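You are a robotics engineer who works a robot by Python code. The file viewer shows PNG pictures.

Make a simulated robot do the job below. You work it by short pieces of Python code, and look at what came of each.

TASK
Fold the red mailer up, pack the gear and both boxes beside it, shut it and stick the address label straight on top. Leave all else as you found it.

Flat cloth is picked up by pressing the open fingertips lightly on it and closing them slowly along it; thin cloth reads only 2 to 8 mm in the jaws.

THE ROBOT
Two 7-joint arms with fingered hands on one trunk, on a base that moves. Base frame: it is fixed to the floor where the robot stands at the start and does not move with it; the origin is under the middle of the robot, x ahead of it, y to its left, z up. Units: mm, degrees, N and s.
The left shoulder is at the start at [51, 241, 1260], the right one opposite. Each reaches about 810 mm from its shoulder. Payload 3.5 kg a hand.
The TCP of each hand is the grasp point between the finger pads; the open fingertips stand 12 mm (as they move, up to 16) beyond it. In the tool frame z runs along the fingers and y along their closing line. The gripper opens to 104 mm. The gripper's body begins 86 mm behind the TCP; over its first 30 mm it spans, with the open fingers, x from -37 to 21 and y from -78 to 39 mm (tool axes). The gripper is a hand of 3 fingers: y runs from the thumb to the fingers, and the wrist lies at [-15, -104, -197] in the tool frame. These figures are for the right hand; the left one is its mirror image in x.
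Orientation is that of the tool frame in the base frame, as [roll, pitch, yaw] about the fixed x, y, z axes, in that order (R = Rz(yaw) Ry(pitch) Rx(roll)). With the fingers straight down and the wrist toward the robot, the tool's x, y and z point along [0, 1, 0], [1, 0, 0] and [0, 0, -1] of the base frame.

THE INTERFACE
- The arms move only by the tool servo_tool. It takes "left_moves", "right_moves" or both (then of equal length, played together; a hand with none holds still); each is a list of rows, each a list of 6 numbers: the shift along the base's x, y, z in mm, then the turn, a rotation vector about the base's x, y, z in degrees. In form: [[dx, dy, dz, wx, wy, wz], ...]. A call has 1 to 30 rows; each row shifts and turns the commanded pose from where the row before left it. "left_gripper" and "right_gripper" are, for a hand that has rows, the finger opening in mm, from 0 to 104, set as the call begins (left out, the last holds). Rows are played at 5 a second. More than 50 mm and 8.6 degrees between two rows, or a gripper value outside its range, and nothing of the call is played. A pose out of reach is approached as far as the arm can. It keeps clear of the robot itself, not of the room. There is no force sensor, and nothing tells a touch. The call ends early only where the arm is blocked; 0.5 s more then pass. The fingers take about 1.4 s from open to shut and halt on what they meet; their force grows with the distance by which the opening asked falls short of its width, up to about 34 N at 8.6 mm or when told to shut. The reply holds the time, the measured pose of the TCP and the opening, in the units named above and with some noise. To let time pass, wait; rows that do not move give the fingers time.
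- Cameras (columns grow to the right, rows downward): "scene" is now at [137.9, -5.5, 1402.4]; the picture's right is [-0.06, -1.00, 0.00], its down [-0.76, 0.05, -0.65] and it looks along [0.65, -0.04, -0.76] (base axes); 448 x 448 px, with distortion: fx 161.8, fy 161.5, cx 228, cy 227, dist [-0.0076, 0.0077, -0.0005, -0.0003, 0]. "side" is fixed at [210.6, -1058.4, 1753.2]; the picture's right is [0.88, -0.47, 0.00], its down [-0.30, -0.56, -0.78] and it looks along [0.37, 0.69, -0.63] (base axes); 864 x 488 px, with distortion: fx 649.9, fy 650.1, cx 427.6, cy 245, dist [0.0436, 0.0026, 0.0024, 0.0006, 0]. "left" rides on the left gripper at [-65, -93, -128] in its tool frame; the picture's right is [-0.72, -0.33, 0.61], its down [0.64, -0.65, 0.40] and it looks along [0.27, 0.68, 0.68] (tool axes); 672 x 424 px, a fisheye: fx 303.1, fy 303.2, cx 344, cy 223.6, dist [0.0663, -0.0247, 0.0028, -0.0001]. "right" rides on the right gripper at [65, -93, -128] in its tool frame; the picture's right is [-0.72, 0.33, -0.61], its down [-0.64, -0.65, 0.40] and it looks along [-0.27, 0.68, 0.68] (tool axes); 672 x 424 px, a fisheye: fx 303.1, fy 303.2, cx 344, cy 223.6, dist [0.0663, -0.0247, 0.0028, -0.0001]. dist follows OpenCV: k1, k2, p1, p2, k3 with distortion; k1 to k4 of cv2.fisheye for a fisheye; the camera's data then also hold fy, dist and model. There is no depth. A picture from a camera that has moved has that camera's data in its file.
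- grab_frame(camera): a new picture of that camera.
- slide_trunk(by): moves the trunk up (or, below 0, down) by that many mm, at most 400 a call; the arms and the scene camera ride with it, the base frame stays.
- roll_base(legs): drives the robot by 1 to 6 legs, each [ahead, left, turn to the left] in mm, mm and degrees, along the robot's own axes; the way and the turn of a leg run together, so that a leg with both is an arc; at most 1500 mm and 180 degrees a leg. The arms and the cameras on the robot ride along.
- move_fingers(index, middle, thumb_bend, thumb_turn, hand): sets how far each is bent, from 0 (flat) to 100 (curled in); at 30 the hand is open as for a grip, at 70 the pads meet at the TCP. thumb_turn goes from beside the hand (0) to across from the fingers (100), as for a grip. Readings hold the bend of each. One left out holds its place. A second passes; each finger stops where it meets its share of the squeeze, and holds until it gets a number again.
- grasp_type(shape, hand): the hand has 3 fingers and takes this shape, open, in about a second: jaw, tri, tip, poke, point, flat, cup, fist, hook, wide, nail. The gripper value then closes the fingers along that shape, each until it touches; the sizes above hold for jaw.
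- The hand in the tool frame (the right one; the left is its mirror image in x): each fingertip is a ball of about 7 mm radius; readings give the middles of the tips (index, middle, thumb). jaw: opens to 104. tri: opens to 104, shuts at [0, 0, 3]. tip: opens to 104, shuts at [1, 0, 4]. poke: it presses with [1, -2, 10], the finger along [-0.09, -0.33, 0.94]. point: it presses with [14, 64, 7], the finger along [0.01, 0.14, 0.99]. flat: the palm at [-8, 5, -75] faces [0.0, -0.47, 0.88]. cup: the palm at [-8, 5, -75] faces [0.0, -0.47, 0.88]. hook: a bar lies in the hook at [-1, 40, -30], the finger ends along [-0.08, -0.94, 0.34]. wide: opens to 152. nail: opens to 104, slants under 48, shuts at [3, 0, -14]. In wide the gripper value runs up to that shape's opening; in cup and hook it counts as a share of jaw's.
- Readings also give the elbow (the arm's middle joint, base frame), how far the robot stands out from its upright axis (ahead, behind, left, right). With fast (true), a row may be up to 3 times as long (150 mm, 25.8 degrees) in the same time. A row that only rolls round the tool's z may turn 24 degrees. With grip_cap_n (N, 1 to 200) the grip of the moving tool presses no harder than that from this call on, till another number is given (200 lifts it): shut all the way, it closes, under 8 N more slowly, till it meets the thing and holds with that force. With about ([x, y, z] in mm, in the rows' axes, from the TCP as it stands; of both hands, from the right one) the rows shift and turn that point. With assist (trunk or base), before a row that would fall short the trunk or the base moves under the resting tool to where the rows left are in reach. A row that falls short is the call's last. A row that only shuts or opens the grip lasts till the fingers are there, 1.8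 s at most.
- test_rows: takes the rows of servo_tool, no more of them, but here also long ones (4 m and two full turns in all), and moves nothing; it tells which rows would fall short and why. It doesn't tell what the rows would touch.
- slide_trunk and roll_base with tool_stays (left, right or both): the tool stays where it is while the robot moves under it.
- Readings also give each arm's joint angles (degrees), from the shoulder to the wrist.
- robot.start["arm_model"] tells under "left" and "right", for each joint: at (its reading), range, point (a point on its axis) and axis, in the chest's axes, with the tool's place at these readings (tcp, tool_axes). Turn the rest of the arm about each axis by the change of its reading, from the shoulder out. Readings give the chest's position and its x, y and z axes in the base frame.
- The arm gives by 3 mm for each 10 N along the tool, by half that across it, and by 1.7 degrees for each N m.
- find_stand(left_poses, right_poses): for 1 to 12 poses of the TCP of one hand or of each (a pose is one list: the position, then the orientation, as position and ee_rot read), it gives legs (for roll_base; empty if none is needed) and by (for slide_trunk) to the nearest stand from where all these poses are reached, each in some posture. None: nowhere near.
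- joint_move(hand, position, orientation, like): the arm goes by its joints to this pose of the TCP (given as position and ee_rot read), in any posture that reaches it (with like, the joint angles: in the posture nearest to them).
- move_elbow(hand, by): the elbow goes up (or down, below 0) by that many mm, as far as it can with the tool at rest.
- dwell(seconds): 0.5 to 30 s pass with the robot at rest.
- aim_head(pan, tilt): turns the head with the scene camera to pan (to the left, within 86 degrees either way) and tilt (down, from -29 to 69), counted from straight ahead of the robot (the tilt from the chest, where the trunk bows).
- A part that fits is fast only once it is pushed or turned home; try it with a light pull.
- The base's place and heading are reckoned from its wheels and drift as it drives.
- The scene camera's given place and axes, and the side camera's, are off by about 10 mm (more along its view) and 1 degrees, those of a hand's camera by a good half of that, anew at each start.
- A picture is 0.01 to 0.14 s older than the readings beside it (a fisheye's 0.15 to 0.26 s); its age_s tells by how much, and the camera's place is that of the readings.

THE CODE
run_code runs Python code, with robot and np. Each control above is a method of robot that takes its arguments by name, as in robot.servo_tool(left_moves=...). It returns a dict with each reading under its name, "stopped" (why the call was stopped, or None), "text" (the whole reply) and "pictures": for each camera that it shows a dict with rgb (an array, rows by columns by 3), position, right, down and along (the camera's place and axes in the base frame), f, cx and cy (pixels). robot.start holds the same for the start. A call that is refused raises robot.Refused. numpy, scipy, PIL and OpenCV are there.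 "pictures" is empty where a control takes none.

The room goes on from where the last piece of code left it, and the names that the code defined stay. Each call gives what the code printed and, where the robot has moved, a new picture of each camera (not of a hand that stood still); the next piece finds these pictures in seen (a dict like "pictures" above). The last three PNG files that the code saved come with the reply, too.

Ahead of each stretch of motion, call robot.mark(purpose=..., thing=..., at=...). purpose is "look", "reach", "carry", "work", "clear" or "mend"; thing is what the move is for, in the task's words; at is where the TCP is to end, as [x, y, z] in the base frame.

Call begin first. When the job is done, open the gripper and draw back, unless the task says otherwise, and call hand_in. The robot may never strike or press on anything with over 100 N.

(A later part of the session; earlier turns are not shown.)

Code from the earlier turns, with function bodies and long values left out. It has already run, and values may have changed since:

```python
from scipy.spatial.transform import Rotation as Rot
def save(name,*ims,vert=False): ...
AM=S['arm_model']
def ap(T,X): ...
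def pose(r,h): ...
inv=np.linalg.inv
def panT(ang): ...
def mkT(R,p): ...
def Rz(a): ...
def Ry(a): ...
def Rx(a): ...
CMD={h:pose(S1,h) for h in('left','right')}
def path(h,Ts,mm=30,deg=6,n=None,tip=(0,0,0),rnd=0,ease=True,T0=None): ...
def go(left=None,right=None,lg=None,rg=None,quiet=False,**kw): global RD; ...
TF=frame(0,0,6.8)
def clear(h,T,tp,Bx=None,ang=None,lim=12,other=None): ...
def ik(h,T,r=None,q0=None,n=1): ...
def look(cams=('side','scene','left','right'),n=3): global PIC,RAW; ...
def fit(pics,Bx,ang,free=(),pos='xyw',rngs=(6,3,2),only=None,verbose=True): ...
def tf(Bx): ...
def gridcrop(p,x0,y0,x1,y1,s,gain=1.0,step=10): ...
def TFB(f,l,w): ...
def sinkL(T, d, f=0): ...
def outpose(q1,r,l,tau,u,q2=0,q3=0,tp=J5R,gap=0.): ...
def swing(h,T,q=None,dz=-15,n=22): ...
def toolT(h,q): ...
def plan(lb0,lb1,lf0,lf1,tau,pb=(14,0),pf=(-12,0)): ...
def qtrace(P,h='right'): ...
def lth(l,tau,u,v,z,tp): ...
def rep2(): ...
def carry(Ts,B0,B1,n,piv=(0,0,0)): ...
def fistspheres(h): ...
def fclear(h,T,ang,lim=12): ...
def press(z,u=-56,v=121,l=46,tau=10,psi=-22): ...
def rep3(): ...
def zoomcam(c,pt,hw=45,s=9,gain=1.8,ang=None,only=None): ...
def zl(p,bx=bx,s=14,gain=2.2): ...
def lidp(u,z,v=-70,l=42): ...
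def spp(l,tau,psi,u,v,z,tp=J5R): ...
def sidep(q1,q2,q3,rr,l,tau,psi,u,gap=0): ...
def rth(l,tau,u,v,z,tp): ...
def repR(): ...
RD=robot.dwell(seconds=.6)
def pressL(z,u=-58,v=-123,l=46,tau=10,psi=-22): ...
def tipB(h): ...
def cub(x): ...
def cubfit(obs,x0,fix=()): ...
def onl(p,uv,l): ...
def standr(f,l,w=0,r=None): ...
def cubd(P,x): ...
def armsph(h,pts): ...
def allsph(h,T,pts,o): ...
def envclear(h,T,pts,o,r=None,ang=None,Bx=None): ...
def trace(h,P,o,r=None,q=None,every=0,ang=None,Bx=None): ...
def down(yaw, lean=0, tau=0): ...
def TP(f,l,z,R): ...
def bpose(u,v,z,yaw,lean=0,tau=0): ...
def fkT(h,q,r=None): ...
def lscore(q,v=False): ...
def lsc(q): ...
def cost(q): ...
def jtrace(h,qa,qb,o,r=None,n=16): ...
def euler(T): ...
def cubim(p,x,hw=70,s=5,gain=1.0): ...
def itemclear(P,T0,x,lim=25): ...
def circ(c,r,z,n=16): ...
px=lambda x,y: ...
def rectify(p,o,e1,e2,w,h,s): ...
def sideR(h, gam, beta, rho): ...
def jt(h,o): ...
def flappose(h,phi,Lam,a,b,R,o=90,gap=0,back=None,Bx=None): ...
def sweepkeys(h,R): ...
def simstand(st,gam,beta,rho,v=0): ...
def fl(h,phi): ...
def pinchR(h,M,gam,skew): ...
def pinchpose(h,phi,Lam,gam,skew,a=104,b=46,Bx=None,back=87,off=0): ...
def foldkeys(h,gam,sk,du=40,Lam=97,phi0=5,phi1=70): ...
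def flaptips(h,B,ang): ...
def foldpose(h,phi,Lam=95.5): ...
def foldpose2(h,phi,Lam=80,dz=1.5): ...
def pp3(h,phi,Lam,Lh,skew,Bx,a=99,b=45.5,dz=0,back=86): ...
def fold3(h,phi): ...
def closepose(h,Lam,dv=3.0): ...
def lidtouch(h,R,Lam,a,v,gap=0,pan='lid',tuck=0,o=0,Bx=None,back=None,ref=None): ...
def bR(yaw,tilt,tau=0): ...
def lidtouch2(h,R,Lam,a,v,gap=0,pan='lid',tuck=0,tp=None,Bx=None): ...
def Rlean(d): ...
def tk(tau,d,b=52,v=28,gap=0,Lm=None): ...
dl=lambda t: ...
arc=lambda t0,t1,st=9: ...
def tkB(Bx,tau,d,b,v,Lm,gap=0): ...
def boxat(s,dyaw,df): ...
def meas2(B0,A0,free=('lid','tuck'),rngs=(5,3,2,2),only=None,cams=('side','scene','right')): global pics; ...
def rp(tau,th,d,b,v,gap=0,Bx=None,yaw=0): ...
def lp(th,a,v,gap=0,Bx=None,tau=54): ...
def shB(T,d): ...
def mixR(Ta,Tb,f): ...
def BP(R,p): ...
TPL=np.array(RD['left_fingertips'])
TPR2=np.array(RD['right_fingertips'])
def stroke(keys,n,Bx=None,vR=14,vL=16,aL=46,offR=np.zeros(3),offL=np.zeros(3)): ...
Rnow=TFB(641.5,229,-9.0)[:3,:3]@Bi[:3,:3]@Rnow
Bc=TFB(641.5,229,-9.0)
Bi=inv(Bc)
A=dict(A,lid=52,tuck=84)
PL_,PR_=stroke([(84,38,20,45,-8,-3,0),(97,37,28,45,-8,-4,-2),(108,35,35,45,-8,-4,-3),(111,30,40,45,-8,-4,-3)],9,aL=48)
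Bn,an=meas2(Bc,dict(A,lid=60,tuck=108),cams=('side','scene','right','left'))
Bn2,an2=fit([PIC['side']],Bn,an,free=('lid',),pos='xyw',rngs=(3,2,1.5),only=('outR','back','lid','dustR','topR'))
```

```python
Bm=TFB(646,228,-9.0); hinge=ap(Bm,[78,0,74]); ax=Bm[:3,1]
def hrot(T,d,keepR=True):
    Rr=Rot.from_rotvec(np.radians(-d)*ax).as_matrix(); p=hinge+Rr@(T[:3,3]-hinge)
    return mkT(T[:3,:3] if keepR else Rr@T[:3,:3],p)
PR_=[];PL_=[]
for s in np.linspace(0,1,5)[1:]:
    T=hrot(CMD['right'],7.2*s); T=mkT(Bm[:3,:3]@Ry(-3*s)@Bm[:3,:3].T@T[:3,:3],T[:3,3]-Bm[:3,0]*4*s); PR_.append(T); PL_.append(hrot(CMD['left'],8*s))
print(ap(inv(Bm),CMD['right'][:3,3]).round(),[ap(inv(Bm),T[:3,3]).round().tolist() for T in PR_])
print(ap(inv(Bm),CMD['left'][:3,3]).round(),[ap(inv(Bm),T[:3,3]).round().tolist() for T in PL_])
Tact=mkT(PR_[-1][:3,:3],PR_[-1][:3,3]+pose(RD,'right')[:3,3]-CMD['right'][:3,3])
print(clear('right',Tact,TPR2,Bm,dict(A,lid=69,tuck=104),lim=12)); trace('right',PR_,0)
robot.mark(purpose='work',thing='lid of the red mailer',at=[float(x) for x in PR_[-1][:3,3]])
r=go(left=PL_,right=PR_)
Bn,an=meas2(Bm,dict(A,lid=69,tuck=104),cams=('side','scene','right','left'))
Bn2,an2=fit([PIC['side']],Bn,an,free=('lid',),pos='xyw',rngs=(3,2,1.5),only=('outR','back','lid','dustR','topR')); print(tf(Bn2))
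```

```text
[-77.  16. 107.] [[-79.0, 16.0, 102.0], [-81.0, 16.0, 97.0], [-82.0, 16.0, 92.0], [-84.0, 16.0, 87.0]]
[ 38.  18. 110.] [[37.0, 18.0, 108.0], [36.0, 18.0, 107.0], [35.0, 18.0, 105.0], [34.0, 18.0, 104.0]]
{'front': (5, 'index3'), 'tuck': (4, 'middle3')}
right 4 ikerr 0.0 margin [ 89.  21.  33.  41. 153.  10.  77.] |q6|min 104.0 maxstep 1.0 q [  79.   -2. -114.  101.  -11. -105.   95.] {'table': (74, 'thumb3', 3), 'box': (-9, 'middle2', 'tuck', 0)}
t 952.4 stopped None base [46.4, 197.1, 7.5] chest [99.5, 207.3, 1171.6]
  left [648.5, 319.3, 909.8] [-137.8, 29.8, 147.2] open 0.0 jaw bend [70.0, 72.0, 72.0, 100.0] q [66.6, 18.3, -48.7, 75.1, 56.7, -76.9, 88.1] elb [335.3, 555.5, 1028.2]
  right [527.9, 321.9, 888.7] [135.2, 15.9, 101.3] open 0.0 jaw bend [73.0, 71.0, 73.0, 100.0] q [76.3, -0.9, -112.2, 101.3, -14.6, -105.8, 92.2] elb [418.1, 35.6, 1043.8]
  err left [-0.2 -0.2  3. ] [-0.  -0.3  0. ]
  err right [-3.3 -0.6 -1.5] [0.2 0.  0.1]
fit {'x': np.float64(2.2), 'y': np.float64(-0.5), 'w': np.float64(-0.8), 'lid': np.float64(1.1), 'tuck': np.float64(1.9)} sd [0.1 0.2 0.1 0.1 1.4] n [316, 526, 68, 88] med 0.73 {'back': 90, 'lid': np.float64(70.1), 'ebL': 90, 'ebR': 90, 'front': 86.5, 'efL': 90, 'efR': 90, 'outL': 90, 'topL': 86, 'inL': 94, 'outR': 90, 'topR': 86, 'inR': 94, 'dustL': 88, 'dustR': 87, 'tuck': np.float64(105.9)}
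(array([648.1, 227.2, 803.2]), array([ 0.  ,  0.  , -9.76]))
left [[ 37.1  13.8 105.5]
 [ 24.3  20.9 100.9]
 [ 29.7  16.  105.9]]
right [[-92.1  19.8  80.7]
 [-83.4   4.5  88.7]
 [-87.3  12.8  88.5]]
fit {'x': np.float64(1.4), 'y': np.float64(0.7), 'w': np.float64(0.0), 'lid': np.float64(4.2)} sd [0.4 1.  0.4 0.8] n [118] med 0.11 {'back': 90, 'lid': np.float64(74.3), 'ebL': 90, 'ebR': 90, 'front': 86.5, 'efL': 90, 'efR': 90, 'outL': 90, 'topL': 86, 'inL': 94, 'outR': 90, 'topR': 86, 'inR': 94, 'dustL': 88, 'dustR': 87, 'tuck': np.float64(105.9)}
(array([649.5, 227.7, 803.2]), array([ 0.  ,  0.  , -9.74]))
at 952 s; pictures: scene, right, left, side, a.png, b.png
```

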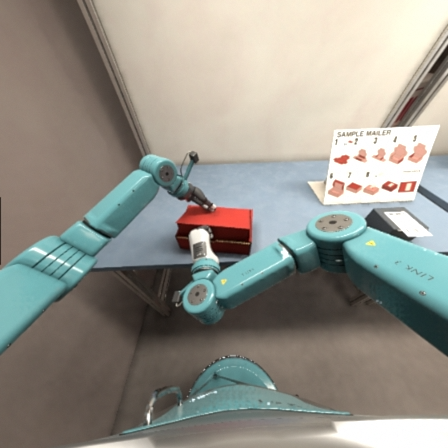

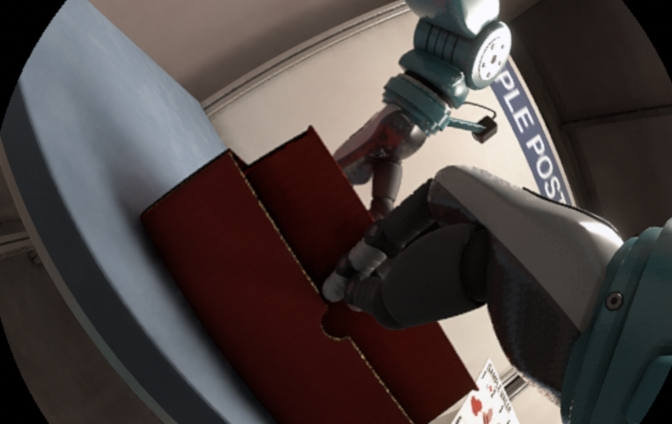

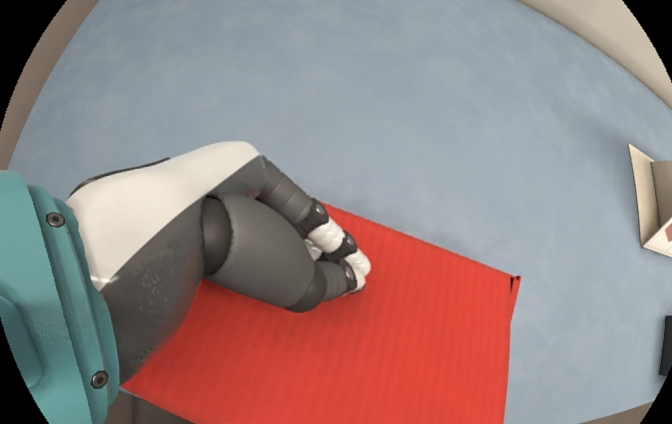

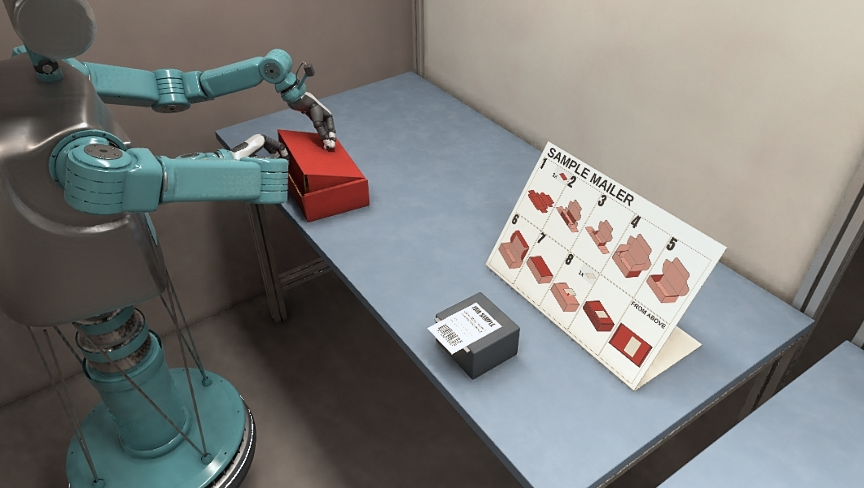

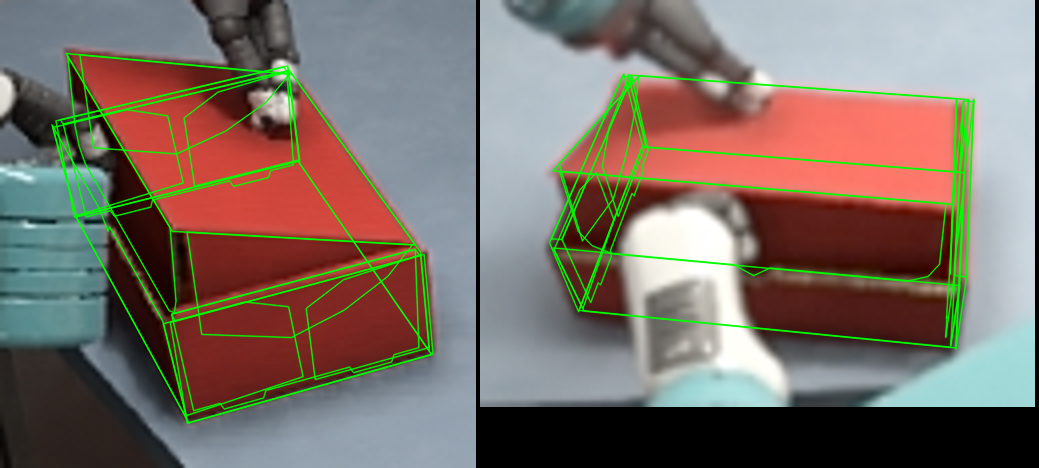

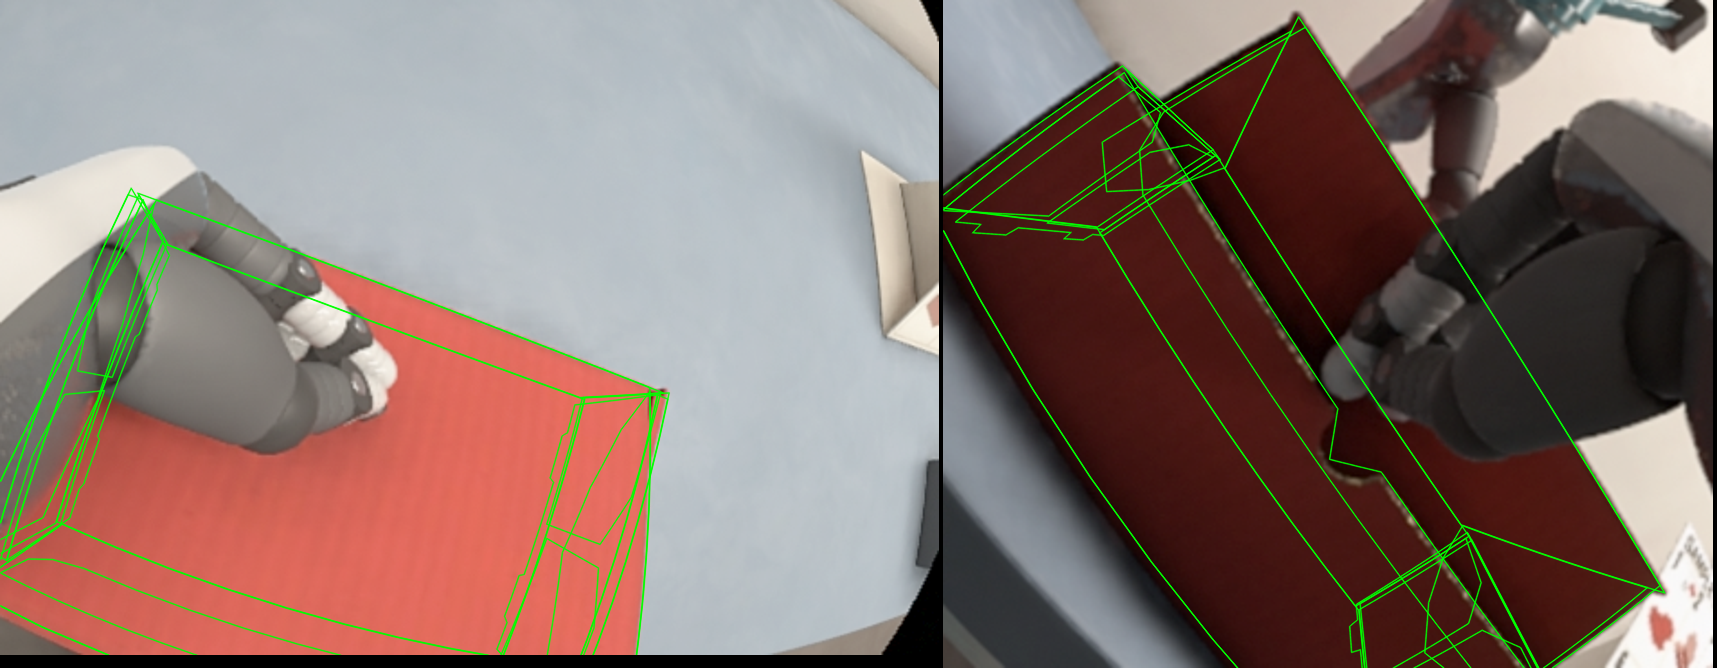

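```python
Bm=TFB(648,227.5,-9.7); hinge=ap(Bm,[78,0,74]); ax=Bm[:3,1]
def shM(T,d,B=None): B=Bm if B is None else B; return mkT(T[:3,:3],T[:3,3]+B[:3,:3]@np.array(d,float))
PR_=[shM(CMD['right'],d) for d in ((-3,0,0),(-8,0,1),(-15,0,4),(-22,0,10),(-26,0,20))]
PL_=[hrot(CMD['left'],d) for d in (2,4.5,7.5,10.5,13)]
robot.mark(purpose='work',thing='lid of the red mailer',at=[float(x) for x in PL_[-1][:3,3]])
r=go(left=PL_,right=PR_)
Bn,an=meas2(Bm,dict(A,lid=81,tuck=92),free=('lid',),cams=('side','scene','right','left'))
Bn2,an2=fit([PIC['side']],Bn,an,free=('lid',),pos='xyw',rngs=(3,2,1.5),only=('outR','back','lid','dustR','topR')); print(tf(Bn2))
```

```text
t 953.9 stopped None base [46.4, 197.1, 7.5] chest [100.7, 207.8, 1172.2]
  left [644.3, 317.6, 900.3] [-138.1, 29.9, 147.1] open 0.0 jaw bend [70.0, 72.0, 72.0, 100.0] q [65.1, 18.9, -49.0, 76.6, 55.9, -76.1, 88.5] elb [329.6, 558.2, 1024.6]
  right [505.5, 323.3, 909.7] [135.2, 15.8, 101.2] open 0.0 jaw bend [73.0, 71.0, 73.0, 100.0] q [70.1, 0.2, -105.0, 105.9, -21.7, -108.5, 82.1] elb [406.2, 29.9, 1017.7]
  err left [ 1.1 -2.2  4.7] [ 0.1 -0.6  0.1]
  err right [ 0.2 -0.6 -0.5] [ 0.3  0.  -0. ]
fit {'x': np.float64(-2.0), 'y': np.float64(-0.1), 'w': np.float64(-0.1), 'lid': np.float64(-0.6)} sd [0.1 0.2 0.1 0.1] n [350, 541, 83, 100] med 0.71 {'back': 90, 'lid': np.float64(80.4), 'ebL': 90, 'ebR': 90, 'front': 86.5, 'efL': 90, 'efR': 90, 'outL': 90, 'topL': 86, 'inL': 94, 'outR': 90, 'topR': 86, 'inR': 94, 'dustL': 88, 'dustR': 87, 'tuck': 92}
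(array([646. , 227.7, 803.2]), array([ 0. ,  0. , -9.8]))
left [[35.1 11.7 96. ]
 [22.3 18.8 91.4]
 [27.6 13.9 96.4]]
right [[-112.4   19.8  101.7]
 [-103.4    4.7  109.6]
 [-107.2   13.8  110.8]]
fit {'x': np.float64(2.2), 'y': np.float64(0.2), 'w': np.float64(0.3), 'lid': np.float64(-0.2)} sd [0.4 0.9 0.3 0.6] n [116] med 0.09 {'back': 90, 'lid': np.float64(80.2), 'ebL': 90, 'ebR': 90, 'front': 86.5, 'efL': 90, 'efR': 90, 'outL': 90, 'topL': 86, 'inL': 94, 'outR': 90, 'topR': 86, 'inR': 94, 'dustL': 88, 'dustR': 87, 'tuck': 92}
(array([648.2, 227.6, 803.2]), array([ 0.  ,  0.  , -9.49]))
at 954 s; pictures: scene, right, left, side, a.png, b.png
```

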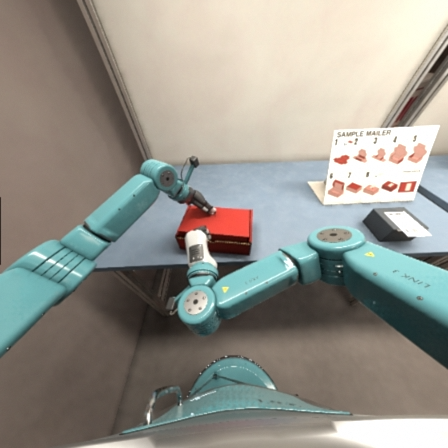

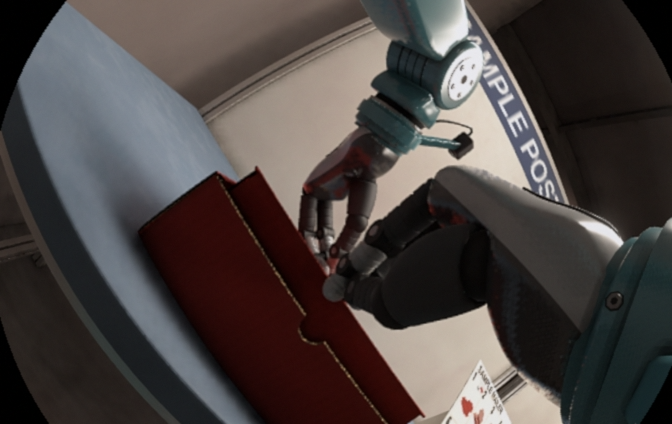

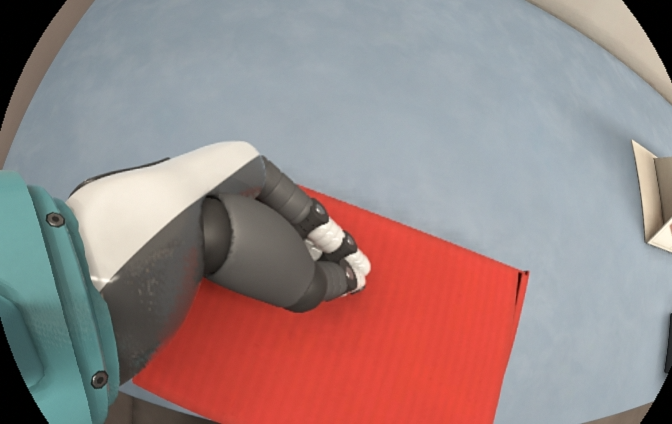

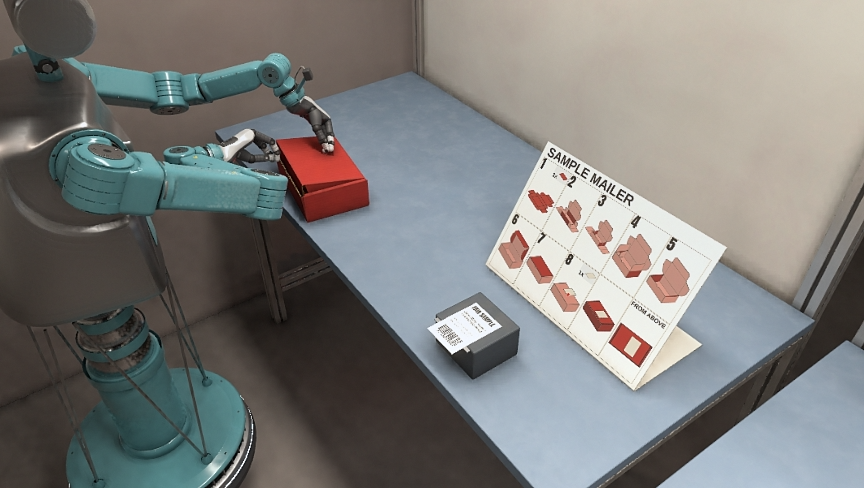

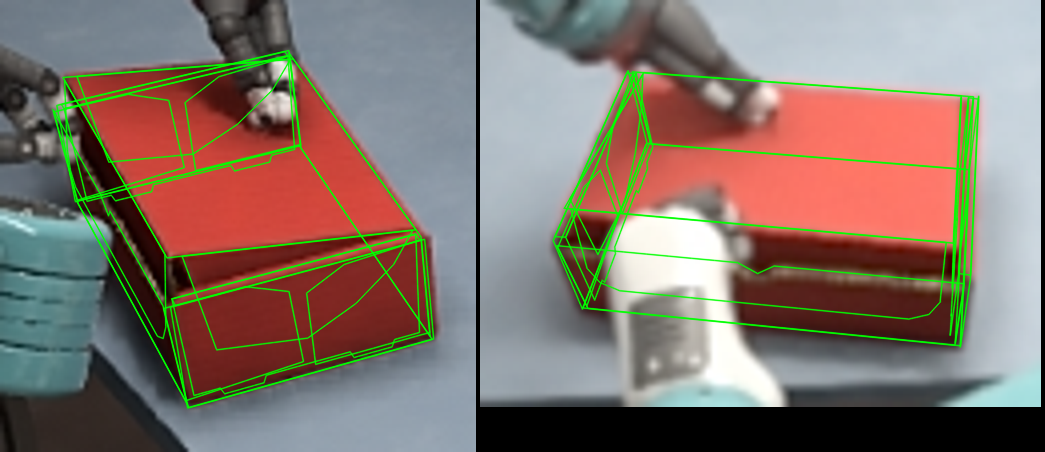

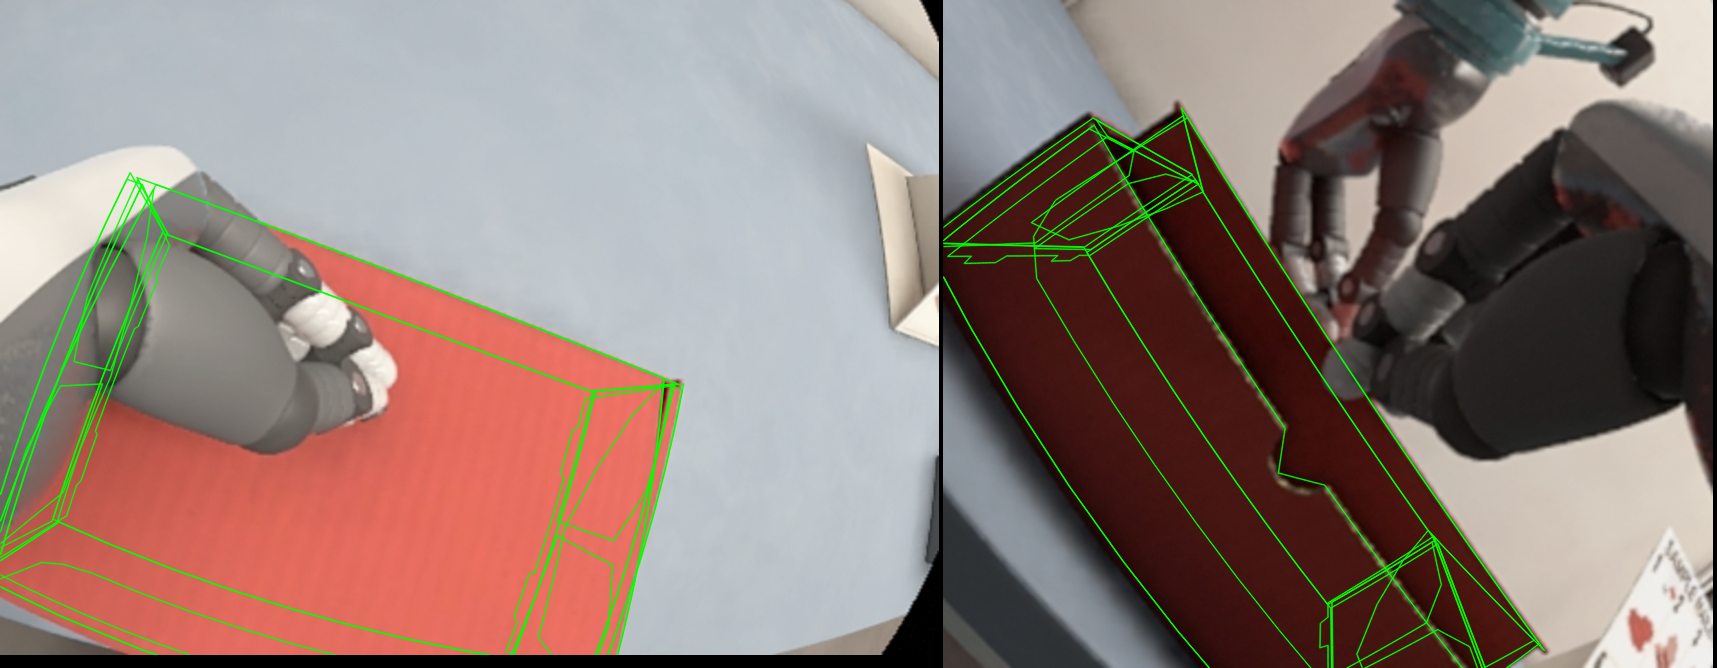

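```python
Bc=TFB(647,227.7,-9.7); Bi=inv(Bc); A=dict(A,lid=80.3,tuck=92); Bm=Bc
Rp=Bc[:3,:3]@Ry(20)@Bi[:3,:3]@CMD['right'][:3,:3]
def rlid(th,gap=0,a=132,v=4): return lidtouch2('right',Rp,180-th,a,v,gap=gap,tuck=90,tp=TPR2)
W=[BP(mixR(CMD['right'],mkT(Rp,np.zeros(3)),.5),(-88,10,128)),rlid(10,14)[0],rlid(10,2)[0]]
P1=path('right',W,mm=22,deg=7,rnd=10)+[rlid(t)[0] for t in (7,4,1.5,0,-1.2)]
for T in P1: print(ap(Bi,T[:3,3]).round(),clear('right',T,TPR2,Bc,A,lim=8),clear('right',T,TPR2,None,None,lim=300,other=(pose(RD,'left'),TPL))['hand'])
print(clear('right',P1[-1],TPR2,Bc,dict(A,lid=91,tuck=88),lim=12)); trace('right',P1,0)
robot.mark(purpose='work',thing='lid of the red mailer',at=[float(x) for x in P1[-1][:3,3]])
r=go(right=P1)
Bn,an=meas2(Bc,dict(A,lid=90,tuck=88),free=('lid',),cams=('side','scene','right','left'))
Bn2,an2=fit([PIC['side']],Bn,an,free=('lid',),pos='xyw',rngs=(3,2,1.5),only=('outR','back','lid','dustR','topR')); print(tf(Bn2))
```

```text
[-103.   14.  115.] {} (70, 'middle1/flange')
[-88.  10. 126.] {} (54, 'index1/flange')
[-69.   8. 125.] {} (36, 'index1/flange')
[-52.   6. 119.] {} (22, 'index1/flange')
[-52.   6. 110.] {'lid': (3, 'index3')} (23, 'index1/flange')
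[-54.   6. 101.] {'lid': (-6, 'index3'), 'tuck': (2, 'thumb2')} (26, 'middle1/thumb1')
[-55.   6.  94.] {'lid': (-8, 'index3'), 'tuck': (-5, 'thumb2')} (27, 'middle1/thumb1')
[-56.   6.  88.] {'lid': (-11, 'thumb2'), 'tuck': (-10, 'thumb2')} (28, 'middle1/thumb2')
[-56.   6.  85.] {'lid': (-8, 'index2'), 'tuck': (-10, 'thumb2')} (28, 'middle1/thumb2')
[-56.   6.  82.] {'lid': (-7, 'middle3'), 'tuck': (-9, 'thumb2')} (28, 'middle1/thumb2')
{'lid': (0, 'index3'), 'tuck': (10, 'index3')}
right 10 ikerr 0.0 margin [ 97.  25.  46.  35. 147.   8.  92.] |q6|min 95.0 maxstep 8.0 q [ 70.   6. -90. 101.  -1. -95.  78.] {'table': (70, 'thumb3', 9), 'box': (-9, 'thumb3', 'tuck', 6)}
t 956.3 stopped None base [46.4, 197.1, 7.5] chest [100.5, 207.8, 1172.3]
  right [558.9, 312.1, 884.4] [154.7, 10.3, 102.8] open 0.0 jaw bend [72.0, 71.0, 73.0, 100.0] q [69.3, 5.9, -89.3, 100.5, -2.3, -94.6, 77.6] elb [411.6, 2.4, 1020.0]
  err left [-2.2 -1.9  1.7] [ 0.2 -0.   0. ]
  err right [-0.7  0.3 -0.6] [ 0.2 -0.2 -0.1]
fit {'x': np.float64(-0.1), 'y': np.float64(0.5), 'w': np.float64(0.1), 'lid': np.float64(-3.4)} sd [0.1 0.2 0.1 0.2] n [362, 395, 117, 65] med 0.76 {'back': 90, 'lid': np.float64(86.6), 'ebL': 90, 'ebR': 90, 'front': 86.5, 'efL': 90, 'efR': 90, 'outL': 90, 'topL': 86, 'inL': 94, 'outR': 90, 'topR': 86, 'inR': 94, 'dustL': 88, 'dustR': 87, 'tuck': 88}
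(array([647. , 228.2, 803.2]), array([ 0.  ,  0.  , -9.63]))
left [[30.9 11.2 92.9]
 [18.1 18.3 88.5]
 [23.5 13.3 93.4]]
right [[-60.6  11.2  77.5]
 [-49.4  -5.3  80.6]
 [-53.    4.7  84.3]]
fit {'x': np.float64(1.1), 'y': np.float64(-0.2), 'w': np.float64(0.3), 'lid': np.float64(-0.9)} sd [0.4 0.9 0.3 1.6] n [115] med 0.09 {'back': 90, 'lid': np.float64(85.7), 'ebL': 90, 'ebR': 90, 'front': 86.5, 'efL': 90, 'efR': 90, 'outL': 90, 'topL': 86, 'inL': 94, 'outR': 90, 'topR': 86, 'inR': 94, 'dustL': 88, 'dustR': 87, 'tuck': 88}
(array([648.1, 227.8, 803.2]), array([ 0.  ,  0.  , -9.35]))
at 956 s; pictures: scene, right, left, side, a.png, b.png
```

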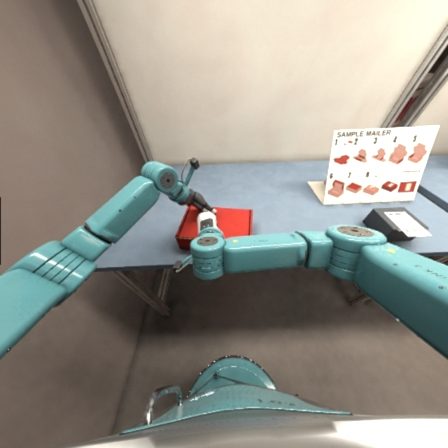

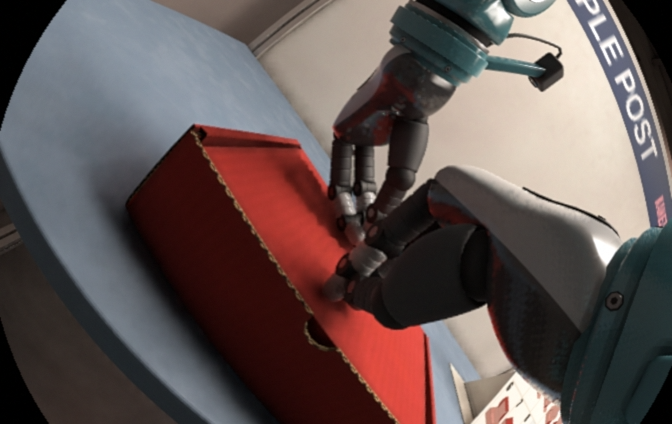

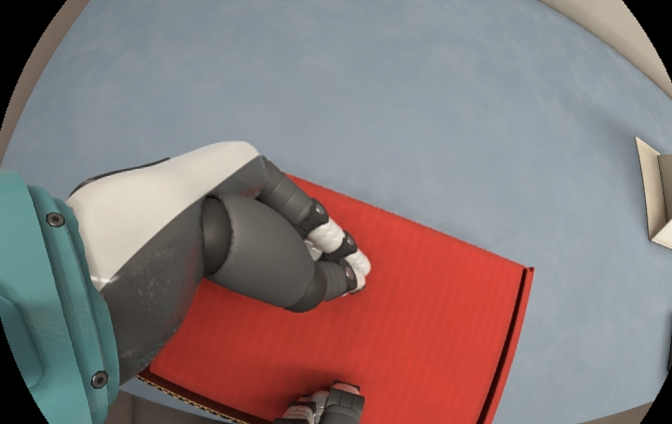

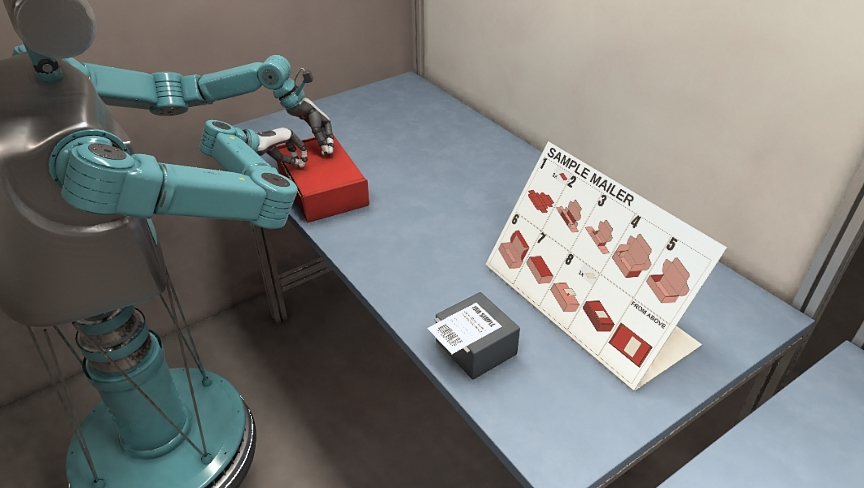

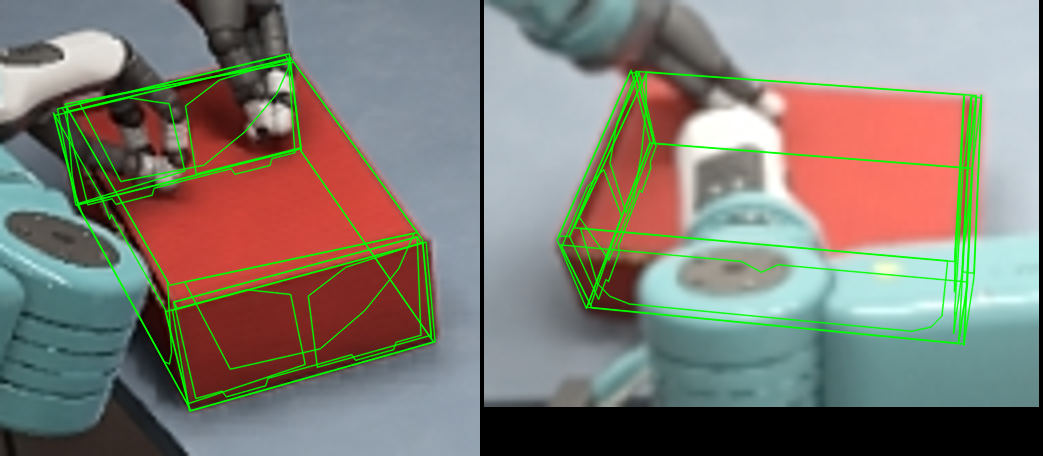

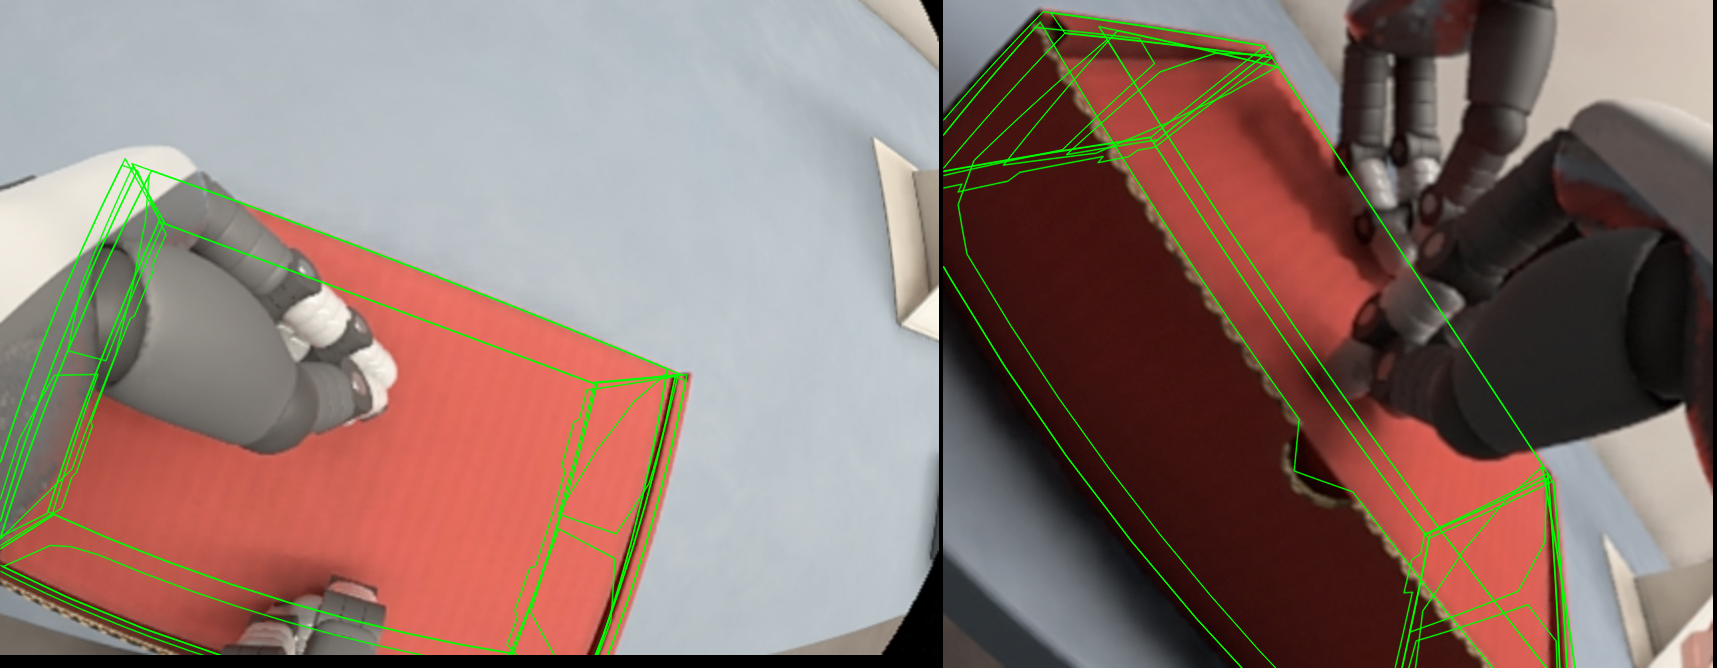

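```python
A=dict(A,lid=90,tuck=88)
RTA=np.array([[0,0,1.],[-1,0,0],[0,-1,0]])   # columns x=-l, y=-z, z=+f
def lab(yaw,pitch,roll=0): return Rz(yaw)@Ry(pitch)@Rx(roll)@RTA
lo,hi=np.array(AM['right']['range']).T
rng=np.random.default_rng(0)
def sols(h,T,n=14):
    lo,hi=np.array(AM[h]['range']).T; out=[]
    for k in range(n):
        q0=lo+(hi-lo)*(0.1+0.8*rng.random(7)); q0[:4]=np.array([50,20,-40,90])+rng.normal(0,20,4); q0=np.clip(q0,lo+3,hi-3)
        q,e,pts=ik(h,T,r=RD,q0=q0)
        if e<0.5: out.append((round(np.minimum(q-lo,hi-q).min()),q.round().tolist(),ap(inv(TF),pts[3]).round().tolist()))
    return sorted(out,reverse=True)
for psi in (-25,0,25):
    Tp=TP(560,-428,874,np.eye(3)); Tp[:3,:3]=TF[:3,:3]@lab(-0.6+psi,0)
    Tq=BP(Bc[:3,:3]@Ry(15)@lab(psi,0),(-42,-19,100))
    print('psi',psi)
    for s in sols('right',Tp)[:3]: print('  pick',s)
    for s in sols('right',Tq)[:3]: print('  place',s)
save('a.png',gridcrop(PIC['side'],415,280,530,390,8,gain=1.3),gridcrop(PIC['scene'],355,195,440,250,10,gain=1.2))
```

```text
psi -25
  pick (44, [44.0, 90.0, -74.0, 100.0, 3.0, -30.0, -76.0], [171.0, -347.0, 1153.0])
  pick (44, [43.0, 90.0, -72.0, 100.0, 3.0, -30.0, -76.0], [171.0, -347.0, 1153.0])
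  pick (44, [40.0, 90.0, -70.0, 100.0, 3.0, -30.0, -76.0], [171.0, -347.0, 1153.0])
  place (7, [83.0, -16.0, -95.0, 65.0, -137.0, 105.0, 112.0], [417.0, 66.0, 1090.0])
  place (5, [93.0, -18.0, -108.0, 65.0, 60.0, -97.0, -62.0], [422.0, 74.0, 1131.0])
  place (5, [93.0, -18.0, -109.0, 65.0, -119.0, 96.0, 118.0], [422.0, 75.0, 1133.0])
psi 0
  pick (57, [-6.0, 45.0, 33.0, 86.0, -107.0, 49.0, -34.0], [120.0, -272.0, 969.0])
  pick (54, [-4.0, 43.0, 35.0, 86.0, -110.0, 52.0, -35.0], [126.0, -263.0, 959.0])
  pick (53, [-2.0, 41.0, 36.0, 86.0, -111.0, 54.0, -36.0], [130.0, -258.0, 954.0])
  place (23, [88.0, 0.0, -101.0, 93.0, -138.0, 91.0, 108.0], [442.0, -16.0, 1108.0])
  place (20, [99.0, -3.0, -111.0, 93.0, 52.0, -83.0, -64.0], [446.0, -2.0, 1157.0])
  place (14, [73.0, 1.0, -84.0, 93.0, 26.0, -101.0, -86.0], [418.0, -20.0, 1037.0])
psi 25
  pick (54, [39.0, 84.0, -67.0, 56.0, -5.0, 47.0, -103.0], [190.0, -342.0, 1123.0])
  pick (54, [33.0, 83.0, -59.0, 56.0, -7.0, 47.0, -102.0], [188.0, -342.0, 1120.0])
  pick (54, [2.0, 67.0, 6.0, 56.0, -55.0, 57.0, -81.0], [165.0, -324.0, 1052.0])
  place (35, [85.0, 17.0, -98.0, 109.0, 34.0, -74.0, -90.0], [434.0, -104.0, 1092.0])
  place (34, [70.0, 17.0, -82.0, 109.0, 27.0, -81.0, -103.0], [409.0, -104.0, 1029.0])
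  place (34, [70.0, 17.0, -82.0, 109.0, 27.0, -81.0, -103.0], [409.0, -104.0, 1029.0])
at 956 s; pictures: a.png
```

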